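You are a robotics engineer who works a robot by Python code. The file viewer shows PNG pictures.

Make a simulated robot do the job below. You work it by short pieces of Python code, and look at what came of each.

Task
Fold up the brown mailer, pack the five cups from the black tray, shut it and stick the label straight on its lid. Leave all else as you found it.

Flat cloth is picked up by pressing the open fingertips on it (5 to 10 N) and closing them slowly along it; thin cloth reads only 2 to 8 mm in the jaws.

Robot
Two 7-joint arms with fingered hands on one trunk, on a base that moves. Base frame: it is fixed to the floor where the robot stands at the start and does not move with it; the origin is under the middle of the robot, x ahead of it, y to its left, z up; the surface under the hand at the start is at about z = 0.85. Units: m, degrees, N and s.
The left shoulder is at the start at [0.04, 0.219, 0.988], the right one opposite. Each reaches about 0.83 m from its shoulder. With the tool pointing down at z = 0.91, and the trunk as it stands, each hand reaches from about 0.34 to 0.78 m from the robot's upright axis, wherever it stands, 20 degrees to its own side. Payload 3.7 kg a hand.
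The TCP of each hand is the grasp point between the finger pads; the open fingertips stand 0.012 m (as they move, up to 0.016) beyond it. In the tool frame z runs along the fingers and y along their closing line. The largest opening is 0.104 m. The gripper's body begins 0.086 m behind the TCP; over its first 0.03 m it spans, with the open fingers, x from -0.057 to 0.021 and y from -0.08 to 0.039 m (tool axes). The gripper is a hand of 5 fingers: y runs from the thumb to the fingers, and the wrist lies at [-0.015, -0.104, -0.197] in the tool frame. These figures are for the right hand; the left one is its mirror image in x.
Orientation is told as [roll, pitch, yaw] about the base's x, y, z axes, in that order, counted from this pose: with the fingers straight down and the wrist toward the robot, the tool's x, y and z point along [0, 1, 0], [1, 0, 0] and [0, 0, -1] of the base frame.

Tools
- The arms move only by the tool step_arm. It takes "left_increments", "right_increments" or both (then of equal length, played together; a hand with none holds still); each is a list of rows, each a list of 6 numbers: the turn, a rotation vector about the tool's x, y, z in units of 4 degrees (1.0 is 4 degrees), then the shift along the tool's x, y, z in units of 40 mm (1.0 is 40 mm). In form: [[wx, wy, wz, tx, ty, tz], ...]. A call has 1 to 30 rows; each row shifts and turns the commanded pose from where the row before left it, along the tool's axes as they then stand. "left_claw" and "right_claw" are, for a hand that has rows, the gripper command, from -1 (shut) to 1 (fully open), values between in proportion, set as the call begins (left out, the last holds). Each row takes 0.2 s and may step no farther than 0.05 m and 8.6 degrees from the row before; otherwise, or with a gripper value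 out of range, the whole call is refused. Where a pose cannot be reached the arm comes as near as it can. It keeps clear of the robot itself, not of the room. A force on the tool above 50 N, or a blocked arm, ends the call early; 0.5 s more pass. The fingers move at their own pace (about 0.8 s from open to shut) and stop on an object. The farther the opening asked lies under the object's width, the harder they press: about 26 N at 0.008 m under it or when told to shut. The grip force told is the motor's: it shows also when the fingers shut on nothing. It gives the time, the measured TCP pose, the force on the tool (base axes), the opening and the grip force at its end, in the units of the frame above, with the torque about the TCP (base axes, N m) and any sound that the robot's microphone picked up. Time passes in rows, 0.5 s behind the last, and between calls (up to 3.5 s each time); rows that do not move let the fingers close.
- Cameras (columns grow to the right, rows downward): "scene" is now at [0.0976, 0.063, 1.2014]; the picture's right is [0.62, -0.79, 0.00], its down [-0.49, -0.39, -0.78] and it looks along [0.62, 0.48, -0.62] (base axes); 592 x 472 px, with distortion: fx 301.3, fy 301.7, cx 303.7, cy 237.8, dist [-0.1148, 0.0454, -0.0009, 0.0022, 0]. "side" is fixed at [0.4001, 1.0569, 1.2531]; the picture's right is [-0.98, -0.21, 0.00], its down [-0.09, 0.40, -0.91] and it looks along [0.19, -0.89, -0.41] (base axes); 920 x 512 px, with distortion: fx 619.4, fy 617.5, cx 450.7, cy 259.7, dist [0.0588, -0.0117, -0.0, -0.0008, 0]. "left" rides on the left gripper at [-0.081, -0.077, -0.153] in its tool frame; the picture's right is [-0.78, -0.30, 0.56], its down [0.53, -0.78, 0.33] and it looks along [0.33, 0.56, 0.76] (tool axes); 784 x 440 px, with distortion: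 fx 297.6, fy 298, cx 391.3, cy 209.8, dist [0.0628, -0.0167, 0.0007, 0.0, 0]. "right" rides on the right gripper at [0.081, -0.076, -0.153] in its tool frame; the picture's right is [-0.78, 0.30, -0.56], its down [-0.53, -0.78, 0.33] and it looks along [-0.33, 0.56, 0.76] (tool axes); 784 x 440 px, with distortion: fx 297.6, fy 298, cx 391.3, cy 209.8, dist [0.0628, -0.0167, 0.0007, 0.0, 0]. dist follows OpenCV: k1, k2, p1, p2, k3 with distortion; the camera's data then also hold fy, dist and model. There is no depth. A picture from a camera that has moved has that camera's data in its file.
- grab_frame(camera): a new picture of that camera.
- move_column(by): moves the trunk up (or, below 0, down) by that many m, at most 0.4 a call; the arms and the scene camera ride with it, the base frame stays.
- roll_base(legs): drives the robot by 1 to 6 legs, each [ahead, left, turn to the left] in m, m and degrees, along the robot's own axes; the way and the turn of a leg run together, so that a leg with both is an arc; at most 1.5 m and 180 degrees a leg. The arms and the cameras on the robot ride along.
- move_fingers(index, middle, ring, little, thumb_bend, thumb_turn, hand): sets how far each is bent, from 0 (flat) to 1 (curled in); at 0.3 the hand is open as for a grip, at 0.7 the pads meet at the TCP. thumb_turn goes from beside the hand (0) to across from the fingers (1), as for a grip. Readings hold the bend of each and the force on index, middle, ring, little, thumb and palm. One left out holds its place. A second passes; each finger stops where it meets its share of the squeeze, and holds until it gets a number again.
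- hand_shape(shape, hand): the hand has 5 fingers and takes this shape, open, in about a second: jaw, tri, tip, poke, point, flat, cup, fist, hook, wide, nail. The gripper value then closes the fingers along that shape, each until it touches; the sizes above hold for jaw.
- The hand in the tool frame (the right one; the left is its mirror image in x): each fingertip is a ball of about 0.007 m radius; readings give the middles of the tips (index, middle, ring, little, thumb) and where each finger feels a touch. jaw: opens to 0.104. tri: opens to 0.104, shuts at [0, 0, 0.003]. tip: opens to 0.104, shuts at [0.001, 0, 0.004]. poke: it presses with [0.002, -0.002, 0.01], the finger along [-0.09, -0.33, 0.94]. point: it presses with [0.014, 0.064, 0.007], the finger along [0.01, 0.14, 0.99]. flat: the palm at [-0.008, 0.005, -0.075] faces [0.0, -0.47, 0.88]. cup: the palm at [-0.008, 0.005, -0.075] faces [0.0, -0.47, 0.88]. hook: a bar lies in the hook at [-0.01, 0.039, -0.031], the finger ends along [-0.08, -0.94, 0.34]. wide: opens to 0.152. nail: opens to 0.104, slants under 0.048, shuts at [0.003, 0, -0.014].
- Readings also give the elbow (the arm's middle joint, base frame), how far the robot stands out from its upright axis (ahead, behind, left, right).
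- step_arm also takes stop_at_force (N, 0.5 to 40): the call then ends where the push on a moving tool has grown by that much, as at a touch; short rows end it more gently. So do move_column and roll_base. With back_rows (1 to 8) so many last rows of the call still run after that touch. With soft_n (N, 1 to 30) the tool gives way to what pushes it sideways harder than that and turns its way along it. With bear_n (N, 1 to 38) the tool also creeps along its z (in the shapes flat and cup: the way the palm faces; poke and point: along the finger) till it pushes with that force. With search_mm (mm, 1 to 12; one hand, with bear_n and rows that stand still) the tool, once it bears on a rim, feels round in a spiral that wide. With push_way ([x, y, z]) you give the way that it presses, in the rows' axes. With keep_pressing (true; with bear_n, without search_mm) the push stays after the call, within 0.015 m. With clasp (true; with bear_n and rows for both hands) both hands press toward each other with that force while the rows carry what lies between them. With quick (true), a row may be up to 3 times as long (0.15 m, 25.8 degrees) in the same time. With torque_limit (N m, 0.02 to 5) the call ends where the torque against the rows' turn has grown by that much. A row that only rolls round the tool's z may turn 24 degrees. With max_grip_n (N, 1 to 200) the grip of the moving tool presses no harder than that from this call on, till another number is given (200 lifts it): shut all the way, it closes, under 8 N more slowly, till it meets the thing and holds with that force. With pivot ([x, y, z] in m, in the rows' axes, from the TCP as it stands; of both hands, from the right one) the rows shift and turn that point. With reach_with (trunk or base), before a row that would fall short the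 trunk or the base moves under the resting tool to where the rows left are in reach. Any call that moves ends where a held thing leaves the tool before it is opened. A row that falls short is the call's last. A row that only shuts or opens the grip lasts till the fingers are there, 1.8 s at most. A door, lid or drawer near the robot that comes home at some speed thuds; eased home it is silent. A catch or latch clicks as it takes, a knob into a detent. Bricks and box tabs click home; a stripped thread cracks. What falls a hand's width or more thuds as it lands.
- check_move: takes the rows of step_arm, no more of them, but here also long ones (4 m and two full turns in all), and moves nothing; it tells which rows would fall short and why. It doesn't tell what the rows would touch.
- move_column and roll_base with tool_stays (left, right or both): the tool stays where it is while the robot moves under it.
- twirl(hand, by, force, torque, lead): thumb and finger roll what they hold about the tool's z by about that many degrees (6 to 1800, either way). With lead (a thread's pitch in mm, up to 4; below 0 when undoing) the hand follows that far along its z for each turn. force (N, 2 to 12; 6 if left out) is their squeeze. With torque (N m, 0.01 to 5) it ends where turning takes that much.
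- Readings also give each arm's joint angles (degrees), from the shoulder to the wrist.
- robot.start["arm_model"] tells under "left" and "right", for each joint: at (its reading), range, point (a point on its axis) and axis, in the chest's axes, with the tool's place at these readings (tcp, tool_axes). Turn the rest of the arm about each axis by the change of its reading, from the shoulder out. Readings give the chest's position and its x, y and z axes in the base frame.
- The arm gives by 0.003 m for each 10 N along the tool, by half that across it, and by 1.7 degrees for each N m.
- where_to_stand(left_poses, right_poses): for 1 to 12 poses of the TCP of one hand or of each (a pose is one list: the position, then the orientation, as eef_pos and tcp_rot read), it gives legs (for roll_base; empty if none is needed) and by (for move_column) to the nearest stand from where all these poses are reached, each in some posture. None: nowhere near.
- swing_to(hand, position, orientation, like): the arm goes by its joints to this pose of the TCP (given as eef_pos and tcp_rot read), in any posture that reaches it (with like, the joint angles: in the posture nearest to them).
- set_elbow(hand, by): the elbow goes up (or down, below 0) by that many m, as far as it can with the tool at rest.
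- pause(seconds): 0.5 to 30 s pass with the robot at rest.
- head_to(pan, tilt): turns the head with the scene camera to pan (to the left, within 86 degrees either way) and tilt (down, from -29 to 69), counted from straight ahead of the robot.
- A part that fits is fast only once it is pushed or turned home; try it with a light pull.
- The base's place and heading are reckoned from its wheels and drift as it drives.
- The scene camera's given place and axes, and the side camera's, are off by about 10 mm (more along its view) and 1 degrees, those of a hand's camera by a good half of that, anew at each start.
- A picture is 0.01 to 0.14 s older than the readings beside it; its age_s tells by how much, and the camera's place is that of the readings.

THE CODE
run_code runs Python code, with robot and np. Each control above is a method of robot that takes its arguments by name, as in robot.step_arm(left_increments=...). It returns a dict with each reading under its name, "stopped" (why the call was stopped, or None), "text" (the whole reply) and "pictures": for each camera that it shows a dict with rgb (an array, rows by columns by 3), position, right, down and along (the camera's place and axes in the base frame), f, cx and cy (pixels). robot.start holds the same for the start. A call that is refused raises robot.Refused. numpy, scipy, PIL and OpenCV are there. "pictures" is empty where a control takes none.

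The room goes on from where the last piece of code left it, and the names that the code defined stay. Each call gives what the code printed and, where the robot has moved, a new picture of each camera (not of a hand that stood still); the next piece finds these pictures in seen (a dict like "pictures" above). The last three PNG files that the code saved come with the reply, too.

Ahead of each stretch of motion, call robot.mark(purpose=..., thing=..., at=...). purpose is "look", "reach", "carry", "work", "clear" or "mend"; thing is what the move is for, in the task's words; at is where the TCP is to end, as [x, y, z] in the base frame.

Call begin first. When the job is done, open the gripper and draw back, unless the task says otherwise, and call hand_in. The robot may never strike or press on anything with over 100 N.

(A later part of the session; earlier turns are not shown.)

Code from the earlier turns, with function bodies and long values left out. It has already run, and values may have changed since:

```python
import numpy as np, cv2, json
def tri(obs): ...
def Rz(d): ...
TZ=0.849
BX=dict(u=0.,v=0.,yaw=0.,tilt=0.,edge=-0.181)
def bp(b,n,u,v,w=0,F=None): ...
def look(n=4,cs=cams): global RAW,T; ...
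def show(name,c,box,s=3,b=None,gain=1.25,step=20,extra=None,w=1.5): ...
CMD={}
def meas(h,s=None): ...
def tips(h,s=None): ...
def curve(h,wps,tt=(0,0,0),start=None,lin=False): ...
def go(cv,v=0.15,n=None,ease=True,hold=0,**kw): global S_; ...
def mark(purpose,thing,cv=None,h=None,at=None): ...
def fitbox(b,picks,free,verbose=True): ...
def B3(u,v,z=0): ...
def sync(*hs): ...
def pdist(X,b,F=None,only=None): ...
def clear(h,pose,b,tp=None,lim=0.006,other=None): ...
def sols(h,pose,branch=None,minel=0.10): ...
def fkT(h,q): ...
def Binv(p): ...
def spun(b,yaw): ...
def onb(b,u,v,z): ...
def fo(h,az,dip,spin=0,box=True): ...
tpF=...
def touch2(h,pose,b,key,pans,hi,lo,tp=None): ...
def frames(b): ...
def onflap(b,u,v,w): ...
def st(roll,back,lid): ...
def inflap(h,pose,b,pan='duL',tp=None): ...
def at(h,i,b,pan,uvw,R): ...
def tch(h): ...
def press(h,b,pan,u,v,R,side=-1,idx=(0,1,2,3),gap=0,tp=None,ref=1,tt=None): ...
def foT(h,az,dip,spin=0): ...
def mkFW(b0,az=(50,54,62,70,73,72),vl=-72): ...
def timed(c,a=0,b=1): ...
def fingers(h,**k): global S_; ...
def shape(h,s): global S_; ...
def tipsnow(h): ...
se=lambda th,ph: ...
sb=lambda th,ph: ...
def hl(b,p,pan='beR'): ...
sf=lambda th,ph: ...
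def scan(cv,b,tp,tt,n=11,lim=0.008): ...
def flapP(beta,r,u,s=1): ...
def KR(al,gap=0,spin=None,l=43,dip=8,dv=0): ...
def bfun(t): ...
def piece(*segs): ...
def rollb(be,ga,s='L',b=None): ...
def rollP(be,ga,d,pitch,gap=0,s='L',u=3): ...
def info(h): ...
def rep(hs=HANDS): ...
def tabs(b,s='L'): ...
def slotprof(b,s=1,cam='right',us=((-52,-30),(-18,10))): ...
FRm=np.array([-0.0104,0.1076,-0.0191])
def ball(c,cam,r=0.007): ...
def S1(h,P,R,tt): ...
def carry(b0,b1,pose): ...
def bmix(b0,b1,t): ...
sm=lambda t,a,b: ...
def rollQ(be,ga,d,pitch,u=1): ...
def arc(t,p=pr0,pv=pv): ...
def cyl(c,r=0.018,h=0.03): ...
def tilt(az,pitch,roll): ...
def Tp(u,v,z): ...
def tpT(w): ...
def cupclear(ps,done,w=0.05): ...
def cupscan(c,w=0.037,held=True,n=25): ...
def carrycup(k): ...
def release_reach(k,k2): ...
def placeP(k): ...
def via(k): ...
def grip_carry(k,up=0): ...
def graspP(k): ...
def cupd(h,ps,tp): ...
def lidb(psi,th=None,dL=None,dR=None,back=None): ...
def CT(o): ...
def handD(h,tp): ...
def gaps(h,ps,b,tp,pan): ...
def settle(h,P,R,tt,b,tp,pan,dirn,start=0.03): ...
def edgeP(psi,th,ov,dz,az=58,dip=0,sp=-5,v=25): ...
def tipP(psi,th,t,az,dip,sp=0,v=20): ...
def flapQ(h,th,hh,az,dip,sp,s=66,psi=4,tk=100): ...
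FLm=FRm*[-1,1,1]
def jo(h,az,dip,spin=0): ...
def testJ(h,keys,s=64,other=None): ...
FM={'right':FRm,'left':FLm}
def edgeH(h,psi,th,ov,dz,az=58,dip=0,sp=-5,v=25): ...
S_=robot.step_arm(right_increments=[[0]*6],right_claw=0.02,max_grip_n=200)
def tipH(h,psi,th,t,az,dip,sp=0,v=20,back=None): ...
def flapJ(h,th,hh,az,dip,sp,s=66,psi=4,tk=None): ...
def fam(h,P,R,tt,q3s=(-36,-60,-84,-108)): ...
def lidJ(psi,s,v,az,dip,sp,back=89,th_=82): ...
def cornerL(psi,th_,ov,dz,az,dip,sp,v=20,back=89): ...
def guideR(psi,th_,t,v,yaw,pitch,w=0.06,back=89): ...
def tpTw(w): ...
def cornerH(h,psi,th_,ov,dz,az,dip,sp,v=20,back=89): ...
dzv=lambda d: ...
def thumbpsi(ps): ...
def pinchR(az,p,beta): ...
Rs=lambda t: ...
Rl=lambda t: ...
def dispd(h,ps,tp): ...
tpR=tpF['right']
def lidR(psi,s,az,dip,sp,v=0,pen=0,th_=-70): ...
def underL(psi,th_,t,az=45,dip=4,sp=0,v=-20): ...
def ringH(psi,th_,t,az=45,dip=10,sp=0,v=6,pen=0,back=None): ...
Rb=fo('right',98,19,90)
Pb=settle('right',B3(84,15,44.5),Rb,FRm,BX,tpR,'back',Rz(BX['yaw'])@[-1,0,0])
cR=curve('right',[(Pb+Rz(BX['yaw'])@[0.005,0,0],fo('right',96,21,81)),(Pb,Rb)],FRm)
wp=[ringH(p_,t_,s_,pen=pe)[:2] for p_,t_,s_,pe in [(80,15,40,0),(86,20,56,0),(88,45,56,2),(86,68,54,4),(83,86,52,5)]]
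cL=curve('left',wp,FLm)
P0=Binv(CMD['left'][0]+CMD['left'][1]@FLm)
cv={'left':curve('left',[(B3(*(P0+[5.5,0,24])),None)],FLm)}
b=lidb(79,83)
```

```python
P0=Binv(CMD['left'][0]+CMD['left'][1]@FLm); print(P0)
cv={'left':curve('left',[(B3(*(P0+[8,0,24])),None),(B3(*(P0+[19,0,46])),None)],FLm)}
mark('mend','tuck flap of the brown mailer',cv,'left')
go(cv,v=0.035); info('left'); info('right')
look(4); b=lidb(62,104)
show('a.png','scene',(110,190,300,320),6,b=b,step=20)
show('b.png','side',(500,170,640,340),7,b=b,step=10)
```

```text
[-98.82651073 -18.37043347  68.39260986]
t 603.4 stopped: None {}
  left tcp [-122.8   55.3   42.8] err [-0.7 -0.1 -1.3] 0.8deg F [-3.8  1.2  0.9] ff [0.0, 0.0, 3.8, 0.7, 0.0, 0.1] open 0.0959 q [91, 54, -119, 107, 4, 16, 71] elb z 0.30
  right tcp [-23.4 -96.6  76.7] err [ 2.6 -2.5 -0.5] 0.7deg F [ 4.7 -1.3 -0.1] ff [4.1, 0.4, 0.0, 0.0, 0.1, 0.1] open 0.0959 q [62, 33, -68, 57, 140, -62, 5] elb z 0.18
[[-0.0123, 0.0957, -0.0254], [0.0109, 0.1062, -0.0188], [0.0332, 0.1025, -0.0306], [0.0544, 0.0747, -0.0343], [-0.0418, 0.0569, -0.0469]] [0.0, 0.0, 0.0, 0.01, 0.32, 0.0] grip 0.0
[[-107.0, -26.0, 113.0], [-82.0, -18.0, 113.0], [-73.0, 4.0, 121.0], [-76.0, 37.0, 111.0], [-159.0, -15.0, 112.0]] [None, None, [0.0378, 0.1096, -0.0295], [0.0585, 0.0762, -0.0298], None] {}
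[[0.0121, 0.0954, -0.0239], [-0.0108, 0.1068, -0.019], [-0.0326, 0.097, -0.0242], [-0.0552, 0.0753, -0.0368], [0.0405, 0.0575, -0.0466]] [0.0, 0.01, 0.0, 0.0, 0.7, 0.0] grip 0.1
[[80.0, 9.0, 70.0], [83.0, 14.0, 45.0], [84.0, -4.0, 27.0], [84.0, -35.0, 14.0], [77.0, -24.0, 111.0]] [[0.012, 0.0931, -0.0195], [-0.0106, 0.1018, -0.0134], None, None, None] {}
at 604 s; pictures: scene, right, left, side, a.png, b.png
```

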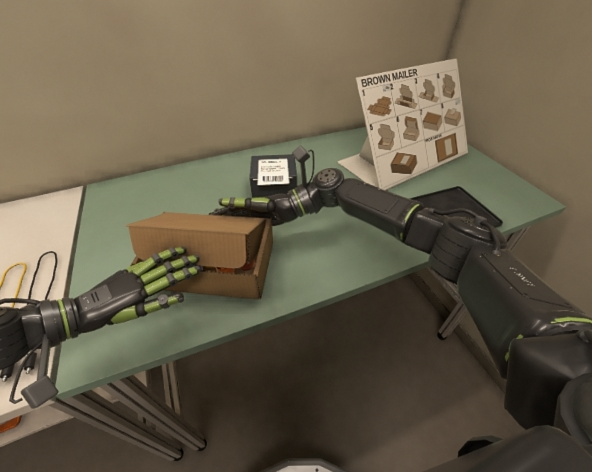

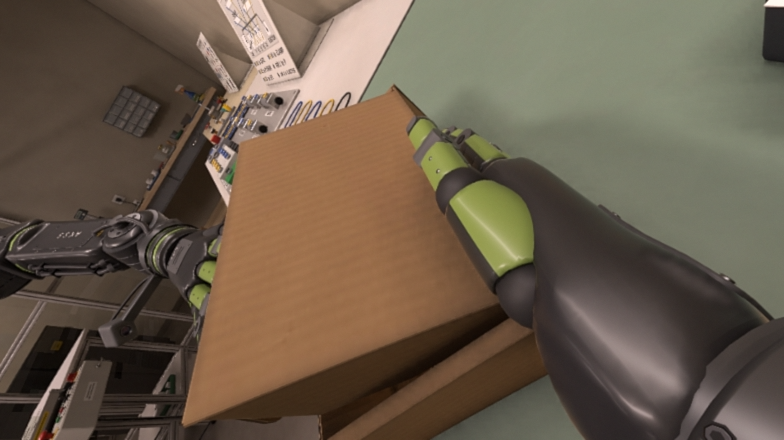

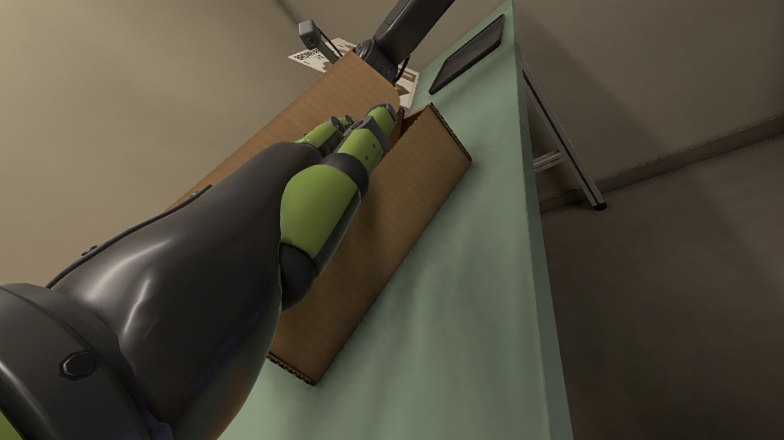

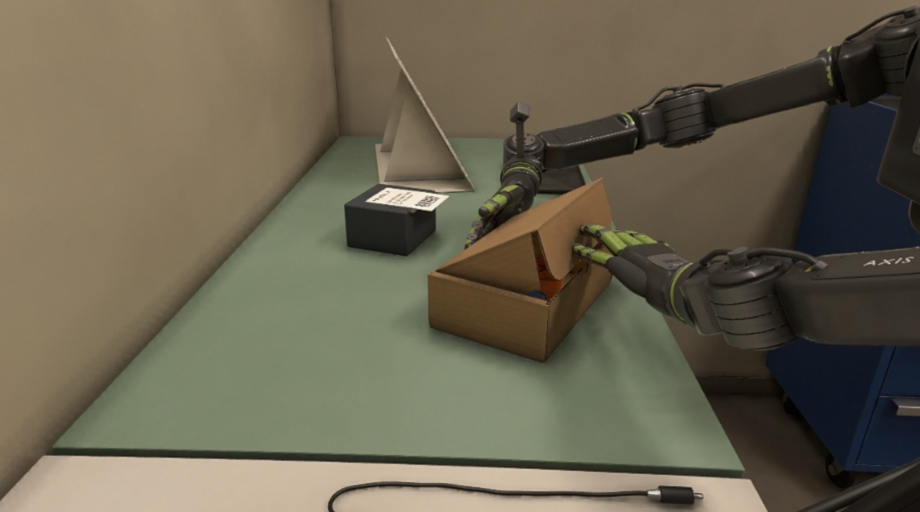

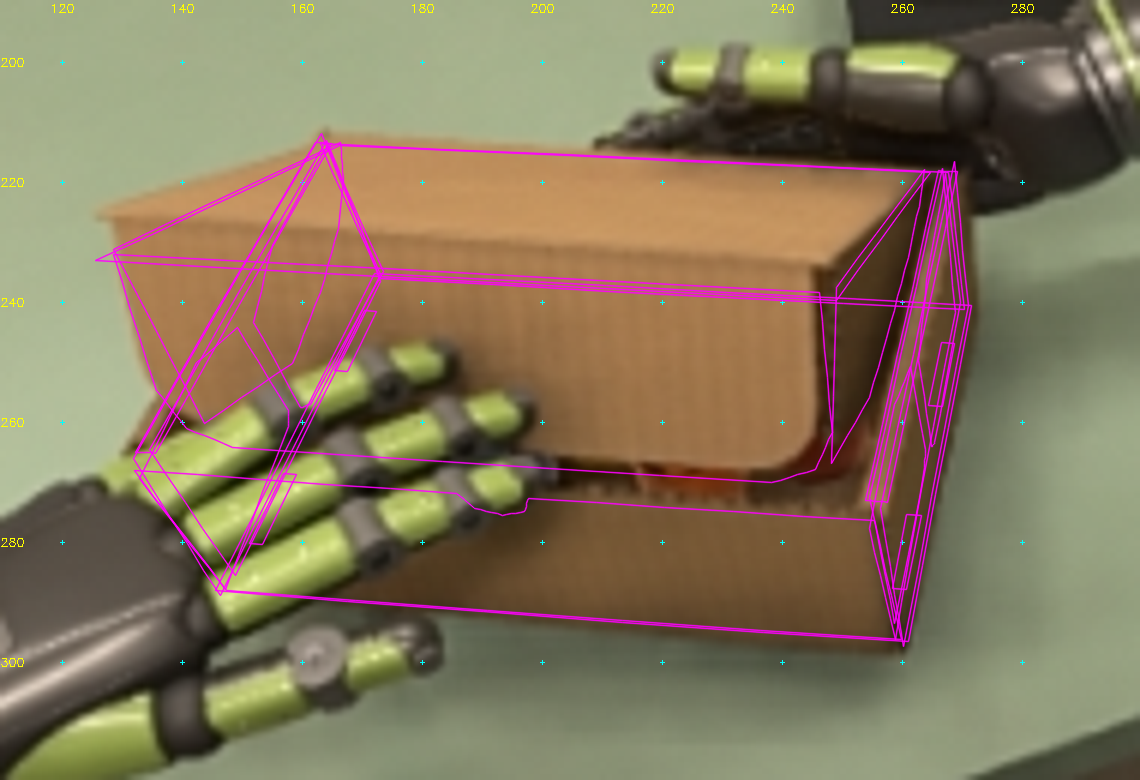

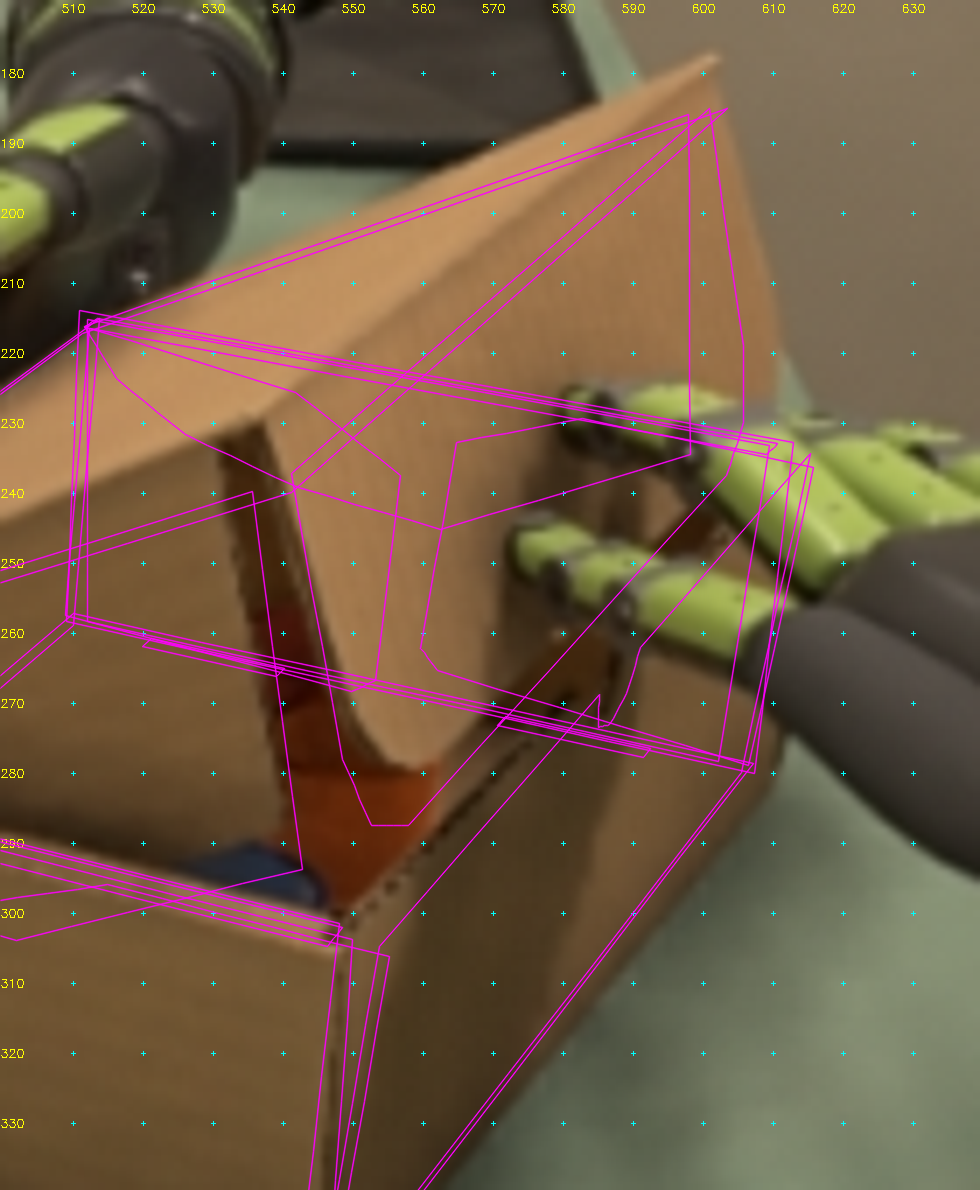

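```python
b=lidb(58,101)
fitbox(b,[('side','outL',-78,120.7,-1.5,(544,361.5)),('side','outL',78,120.7,-1.5,(430,327)),('side','outL',78,194.7,-1.5,(427.5,274.5)),('side','outL',-78,194.7,-1.5,(548,305)),('side','lid',302,111,-1.5,(536,229.5)),
('side','tuck',370,86,-1.5,(562,278.5)),('side','lid',302,-111,-1.5,(602,177.5)),('side','front',-150,118,-1.5,(549.5,305)),
('scene','outR',-78,-120.7,-1.5,(262,296.5)),('scene','lid',302,111,-1.5,(126,225)),('scene','lid',302,-111,-1.5,(248.5,234)),('scene','back',151,118,-1.5,(163.5,210.5)),('scene','tuck',370,-86,-1.5,(235,267.5)),('scene','front',-150,-118,-1.5,(257.5,275.5))],['u','v','yaw','lid','tuck','back','front'])
BX.update({k:b[k] for k in('u','v','yaw','lid','tuck','back','front')})
print(np.round(Binv(tips('left'))).tolist(),gaps('left',meas('left'),BX,np.array(S_['left_fingertips']),'tuck'),np.round(Binv(CMD['left'][0]+CMD['left'][1]@FLm),1))
print('tip',np.round(Binv(bp(BX,'tuck',370,0,-1.5)),1),'wall inner top',np.round(Binv(bp(BX,'front',-150,50,1.5)),1))
for psi,th_ in [(BX['lid']+BX['back']-90,BX['tuck']),(60,114),(64,113),(68,110),(72,106)]:
    P,R,c=ringH(psi,th_,39); print(round(psi),round(th_),np.round(Binv(P),1),'tip',np.round(Binv(bp(c,'tuck',370,0,-1.5)))[[0,2]],'flap gap',np.round(pdist(np.array([bp(c,'duL',272,175),bp(c,'duR',272,-175)]),c,only=['tuck'])['tuck']*1e3,1))
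show('a.png','scene',(110,190,300,320),6,b=BX,step=20)
show('b.png','side',(500,170,640,340),7,b=BX,step=10)
```

```text
{'u': -0.0062, 'v': -0.0394, 'yaw': -26.9207, 'lid': 55.7821, 'tuck': 102.133, 'back': 92.5523, 'front': 90.4477} [ 0.3 -0.  -1.4 -0.7 -0.  -0.8  0.2 -0.3 -0.1 -0.3 -0.   1.  -0.9 -0.8
  0.2 -1.2 -0.6  1.8 -1.2  0.8  0.1 -0.9  0.6  1.9  1.3  1.2 -2.2 -0.2]
[[-106.0, -26.0, 113.0], [-81.0, -18.0, 113.0], [-72.0, 4.0, 121.0], [-76.0, 37.0, 111.0], [-159.0, -16.0, 112.0]] (np.float64(-0.0036436480342989905), {'lit': (np.float64(-3.6), [350, 37]), 'ring': (np.float64(-3.3), [339, 4]), 'mid': (np.float64(2.4), [350, -18])}) [-78.9 -18.6 114.4]
tip [-78.7  -0.   90.6] wall inner top [-74.9  50.   74.3]
58 102 [-83.6 -18.3 121.7] tip [-79.  91.] flap gap [16.1 16. ]
60 114 [-77.3 -18.3 113.9] tip [-65.  83.] flap gap [7.7 7.5]
64 113 [-80.3 -18.3 103.9] tip [-67.  73.] flap gap [8.  7.7]
68 110 [-83.9 -18.3  94.1] tip [-70.  64.] flap gap [9.4 9.2]
72 106 [-87.5 -18.3  84.2] tip [-73.  54.] flap gap [12.5 12.4]
at 604 s; pictures: a.png, b.png
```

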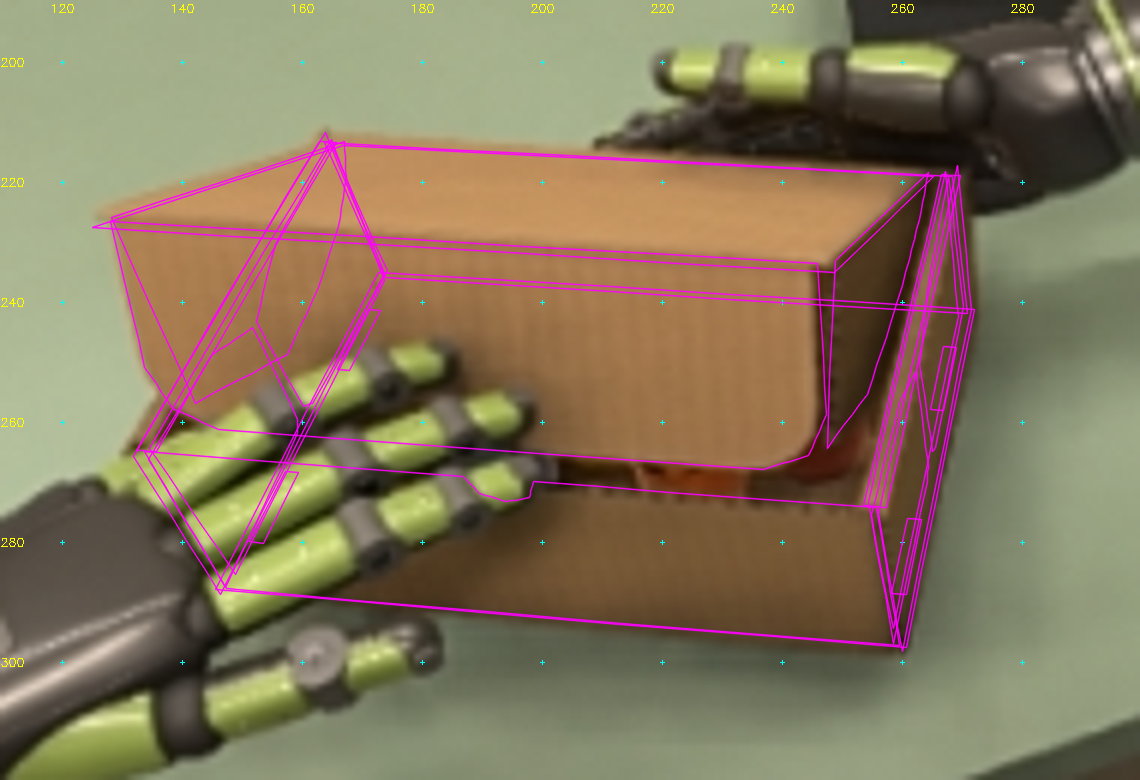

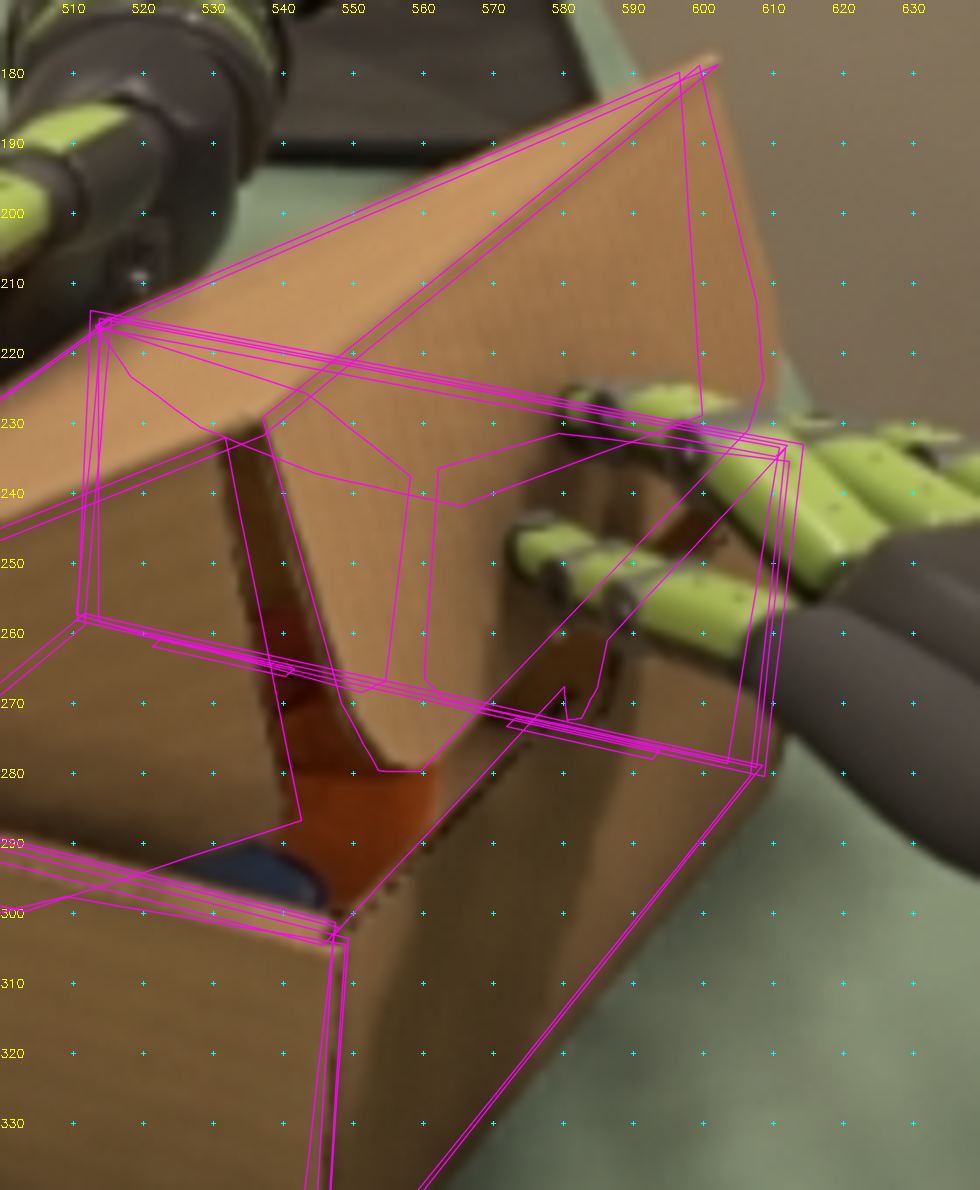

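```python
off=np.array([5.5,0,-7])
wp=[(B3(*(Binv(ringH(p_,t_,39)[0])+off)),None) for p_,t_ in [(60,113),(64,113.5)]]
cv={'left':curve('left',wp,FLm)}
mark('mend','tuck flap of the brown mailer',cv,'left')
go(cv,v=0.03); info('left'); info('right')
look(4); b=lidb(64,113.5)
show('a.png','scene',(110,190,300,320),6,b=b,step=20)
show('b.png','side',(500,170,640,340),7,b=None,step=10)
show('c.png','side',(500,170,640,340),7,b=b,step=10)
```

```text
t 604.9 stopped: None {}
  left tcp [-119.1   53.3   24.1] err [-1.1 -0.3 -2.4] 1.1deg F [-6.9  3.5  1. ] ff [0.1, 0.0, 6.5, 0.1, 0.1, 0.0] open 0.0959 q [86, 53, -116, 105, 4, 16, 68] elb z 0.28
  right tcp [-23.1 -96.5  76.8] err [ 2.9 -2.4 -0.4] 0.8deg F [ 6.  -2.  -0.5] ff [2.7, 2.3, 0.4, 0.0, 0.1, 0.7] open 0.0959 q [62, 33, -68, 57, 140, -62, 5] elb z 0.18
[[-0.0123, 0.0957, -0.0254], [0.0109, 0.1062, -0.0188], [0.0303, 0.0958, -0.0225], [0.0551, 0.0749, -0.0347], [-0.0418, 0.0569, -0.0469]] [0.0, 0.0, 0.01, 0.0, 0.32, 0.0] grip 0.1
[[-102.0, -26.0, 95.0], [-77.0, -18.0, 95.0], [-71.0, 3.0, 93.0], [-71.0, 38.0, 93.0], [-155.0, -16.0, 93.0]] [None, None, [0.036, 0.1044, -0.0213], None, None] {}
[[0.0129, 0.0964, -0.0247], [-0.0108, 0.1068, -0.019], [-0.0326, 0.097, -0.0242], [-0.0552, 0.0753, -0.0368], [0.0405, 0.0575, -0.0466]] [0.0, 0.0, 0.0, 0.0, 0.7, 0.0] grip 0.0
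[[82.0, 12.0, 71.0], [84.0, 15.0, 45.0], [85.0, -2.0, 28.0], [85.0, -33.0, 14.0], [78.0, -22.0, 111.0]] [[0.0125, 0.0945, -0.0205], [-0.0101, 0.0874, -0.023], [-0.0321, 0.0941, -0.0187], None, None] {}
at 605 s; pictures: scene, left, side, a.png, b.png, c.png
```

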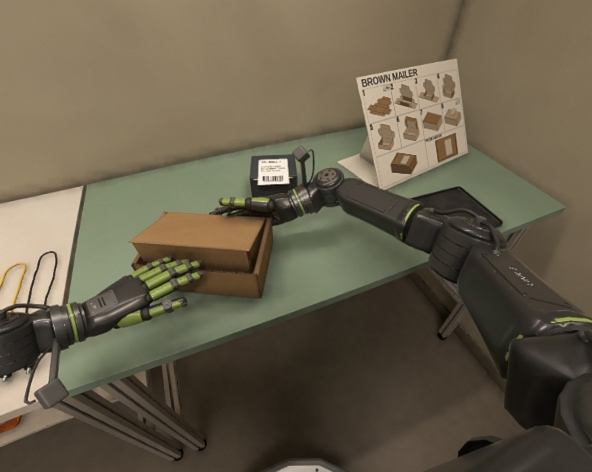

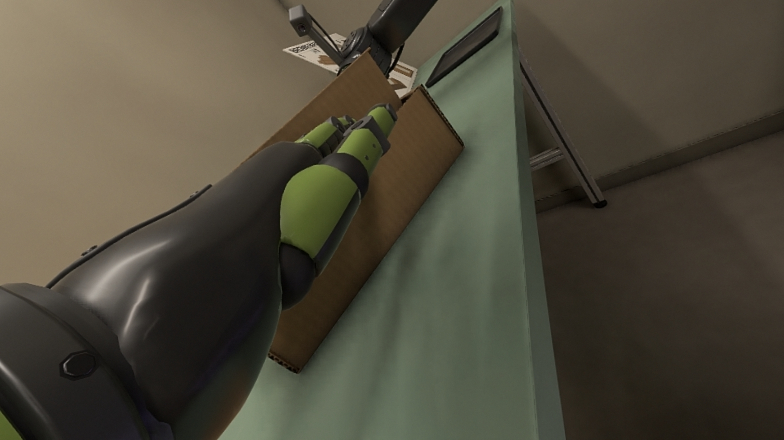

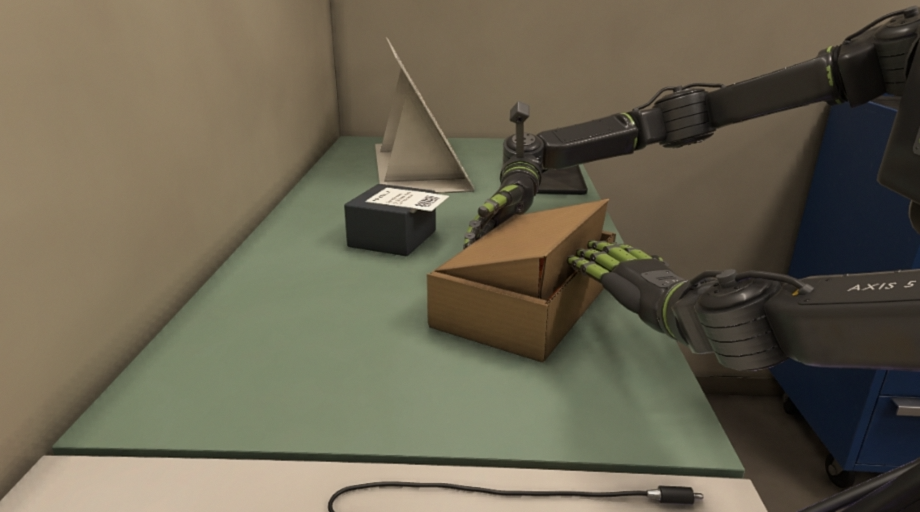

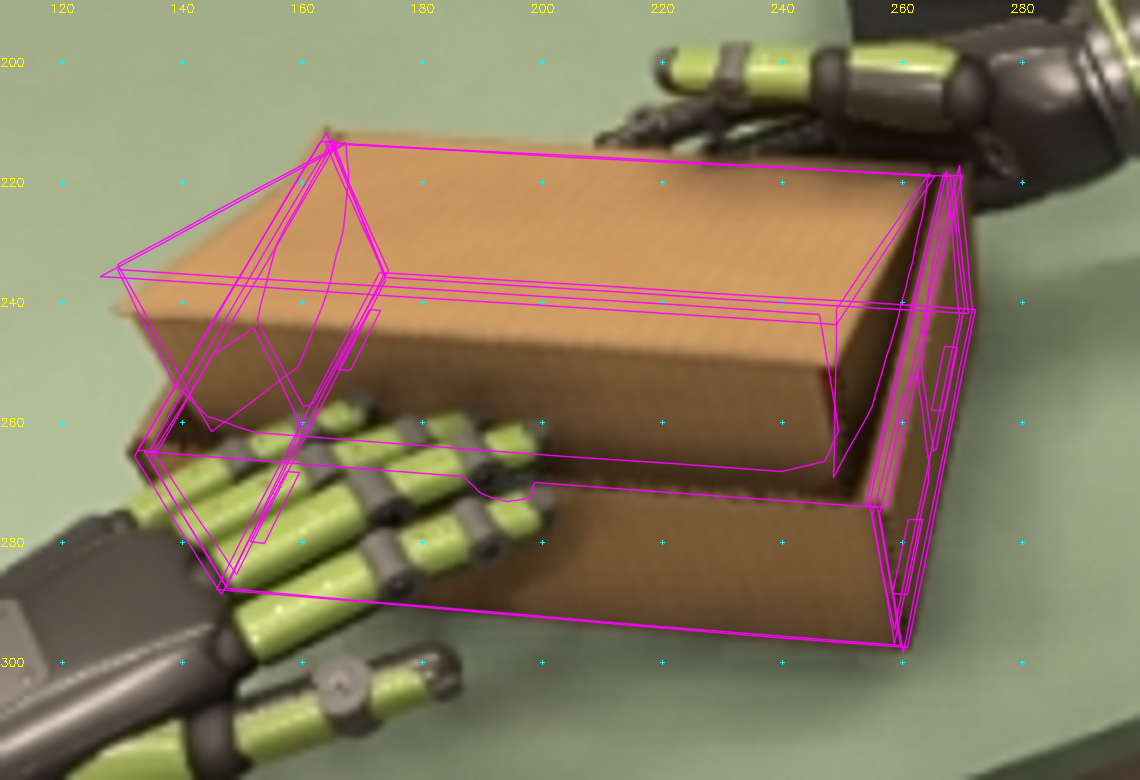

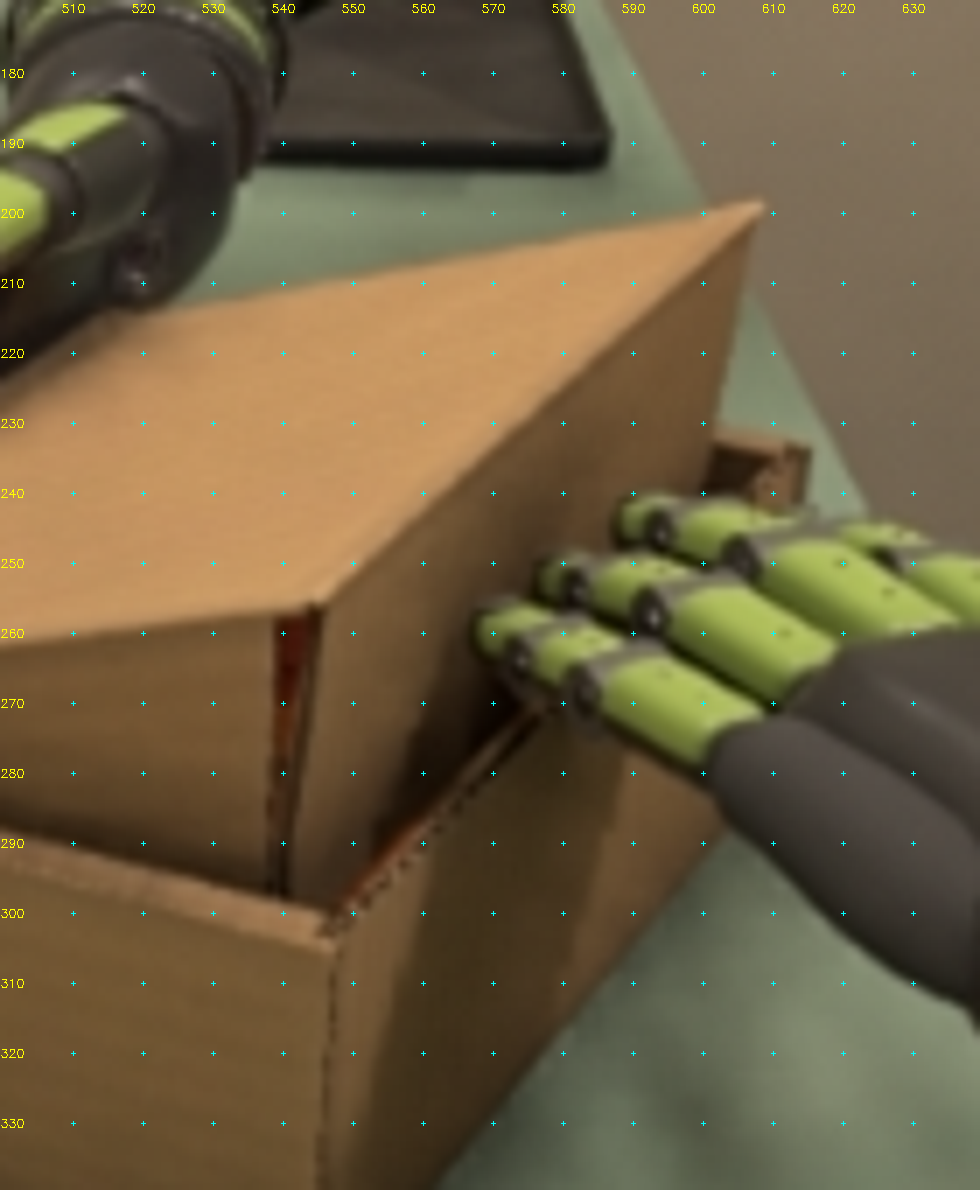

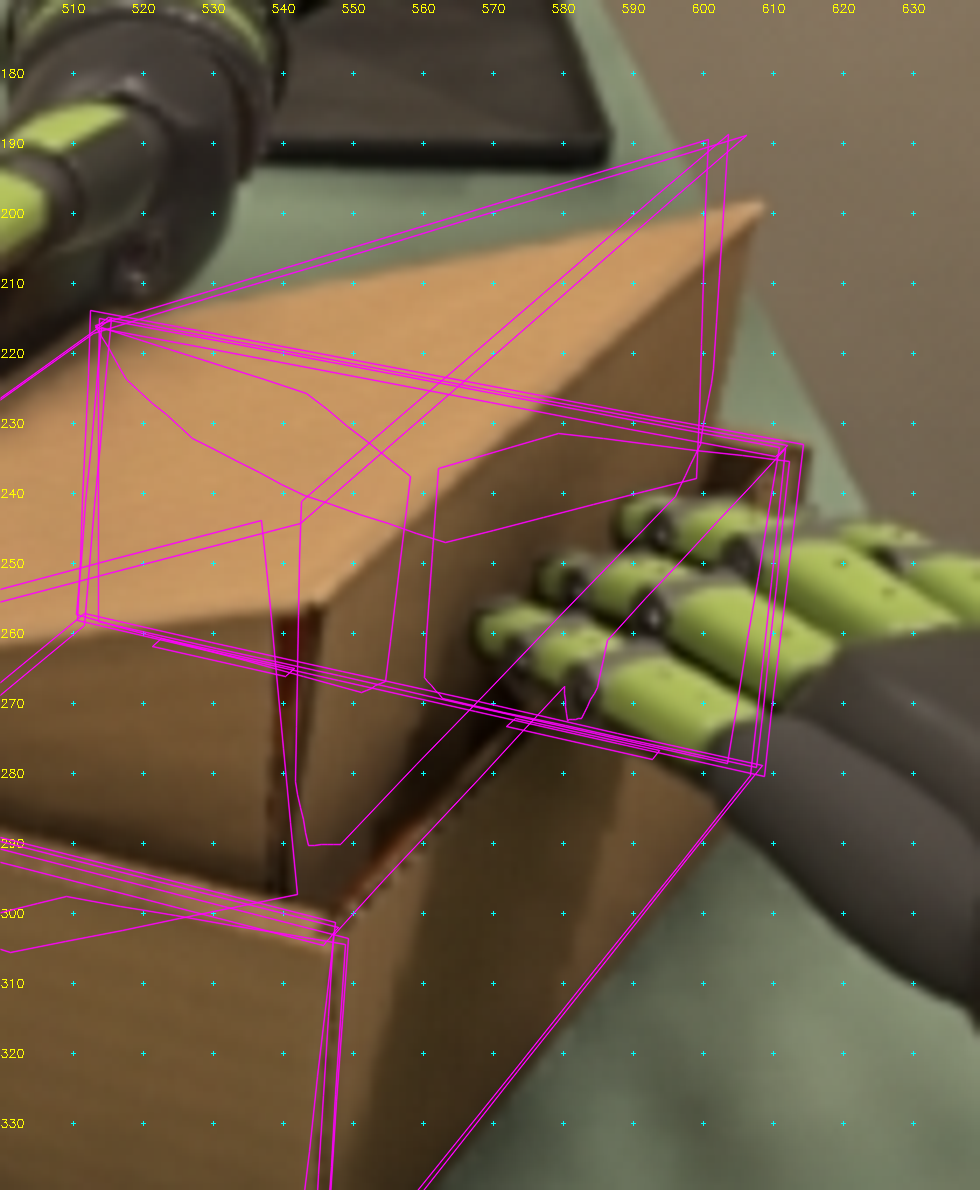

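```python
old=lambda p:(np.array(p)-[-0.0135,-0.0345,TZ])@Rz(-25.9)*1e3
try:
    X=tri([(T['scene'],(222.3,264.5)),(T['side'],(557.5,277))]); print(X); 
except Exception as e: print(e)
b=lidb(70,113)
fitbox(b,[('side','outL',-78,120.7,-1.5,(543.5,361.5)),('side','outL',78,120.7,-1.5,(429.5,327)),('side','outL',78,194.7,-1.5,(427,274.5)),('side','outL',-78,194.7,-1.5,(547,305)),('side','lid',302,111,-1.5,(545,255.5)),
('side','tuck',350,106,-1.5,(541,295)),('side','lid',302,-111,-1.5,(608.5,198.5)),('side','tuck',345,-106,-1.5,(601.5,232)),
('scene','outR',-78,-120.7,-1.5,(262,296.5)),('scene','lid',302,111,-1.5,(128.5,241)),('scene','lid',302,-111,-1.5,(249.5,250)),('scene','back',151,118,-1.5,(163.5,210.5))],['u','v','yaw','lid','tuck','back'])
print('tip',np.round(Binv(bp(b,'tuck',370,0,-1.5)),1))
```

```text
(array([-0.04750659, -0.05841877,  0.88101998]), [array([-0.1,  1.3]), array([-1.3, -1.4])])
{'u': -0.0053, 'v': -0.0394, 'yaw': -26.8441, 'lid': 69.3859, 'tuck': 114.7073, 'back': 91.314} [ 0.2 -0.  -1.5 -0.6 -0.2 -0.7  0.6 -0.3 -0.4  0.9  0.5 -0.7 -1.2  0.2
 -0.1 -2.1 -0.6  1.4 -0.4  1.3 -0.2  0.3  0.8  1.2]
tip [-61.2   0.4  57. ]
at 605 s; pictures: none, as the robot has not moved
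```

```python
BX.update({k:b[k] for k in('u','v','yaw','lid','tuck','back')})
RP=fo('left',-62,11,2)
P0=Binv(CMD['left'][0]+CMD['left'][1]@FLm)
cL=curve('left',[(B3(-100,P0[1]+2,P0[2]-1),None),(B3(-112,-6,112),fo('left',-49,10,0)),(B3(-95,10,146),fo('left',-56,10,1)),(B3(-52,26,150),RP)],FLm)
cv={'left':cL}
c=lidb(70,97); c['front']=85; c['u']-=0.005*np.cos(np.radians(27)); c['v']+=0.005*np.sin(np.radians(27))
scan(cv,c,tpF,FM,n=13)
mark('mend','lid of the brown mailer',cv,'left')
go(cv,v=0.08); info('left'); info('right')
look(4)
show('a.png','scene',(110,190,300,320),6,b=c,step=20)
show('b.png','side',(420,170,660,380),5,b=c,step=10)
```

```text
0.00 l [-75, -19, 97] {'mid/tuck': 3, 'midT/tuck': -8, 'ring/tuck': -6, 'ringT/tuck': -6, 'lit/tuck': -4, 'litT/tuck': -9} 40
0.08 l [-88, -19, 96] {'midT/tuck': 2, 'ring/tuck': 6, 'ringT/tuck': -7, 'litT/tuck': -3} 37
0.17 l [-98, -17, 96] {'ringT/tuck': 3, 'litT/tuck': 7} 36
0.25 l [-106, -12, 100] {} 37
0.33 l [-111, -7, 110] {} 38
0.42 l [-112, -3, 120] {} 40
0.50 l [-108, 1, 131] {} 43
0.58 l [-101, 6, 141] {} 46
0.67 l [-94, 10, 146] {} 50
0.75 l [-86, 14, 148] {} 47
0.83 l [-76, 18, 149] {} 46
0.92 l [-65, 22, 150] {} 43
1.00 l [-52, 26, 150] {} 42
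t 607.4 stopped: None {}
  left tcp [-53.1  93.4  79.2] err [ 1.8  1.6 -2.3] 0.3deg F [-0.2  0.5 -0.4] ff [0.0, 0.1, 0.0, 0.0, 0.0, 0.0] open 0.0959 q [97, 40, -122, 73, 2, 56, 77] elb z 0.32
  right tcp [-26.7 -94.8  76.3] err [-0.7 -0.7 -0.9] 0.5deg F [ 0.2  0.7 -0.1] ff [0.0, 0.2, 0.0, 0.0, 0.0, 0.0] open 0.0959 q [62, 33, -68, 57, 140, -63, 4] elb z 0.18
[[-0.0123, 0.0957, -0.0254], [0.0109, 0.1062, -0.0188], [0.0327, 0.0985, -0.0246], [0.0548, 0.0752, -0.0359], [-0.0418, 0.0569, -0.0469]] [0.0, 0.0, 0.0, 0.0, 0.32, 0.0] grip 0.1
[[-77.0, 30.0, 148.0], [-51.0, 30.0, 147.0], [-36.0, 49.0, 147.0], [-29.0, 82.0, 145.0], [-124.0, 55.0, 149.0]] None {}
[[0.0129, 0.0964, -0.0247], [-0.0099, 0.1072, -0.0197], [-0.0326, 0.097, -0.0242], [-0.0552, 0.0753, -0.0368], [0.0405, 0.0575, -0.0466]] [0.0, 0.0, 0.0, 0.0, 0.7, 0.0] grip 0.1
[[76.0, 12.0, 70.0], [79.0, 16.0, 45.0], [79.0, -2.0, 27.0], [80.0, -33.0, 13.0], [73.0, -22.0, 110.0]] None {}
at 607 s; pictures: scene, right, left, side, a.png, b.png
```

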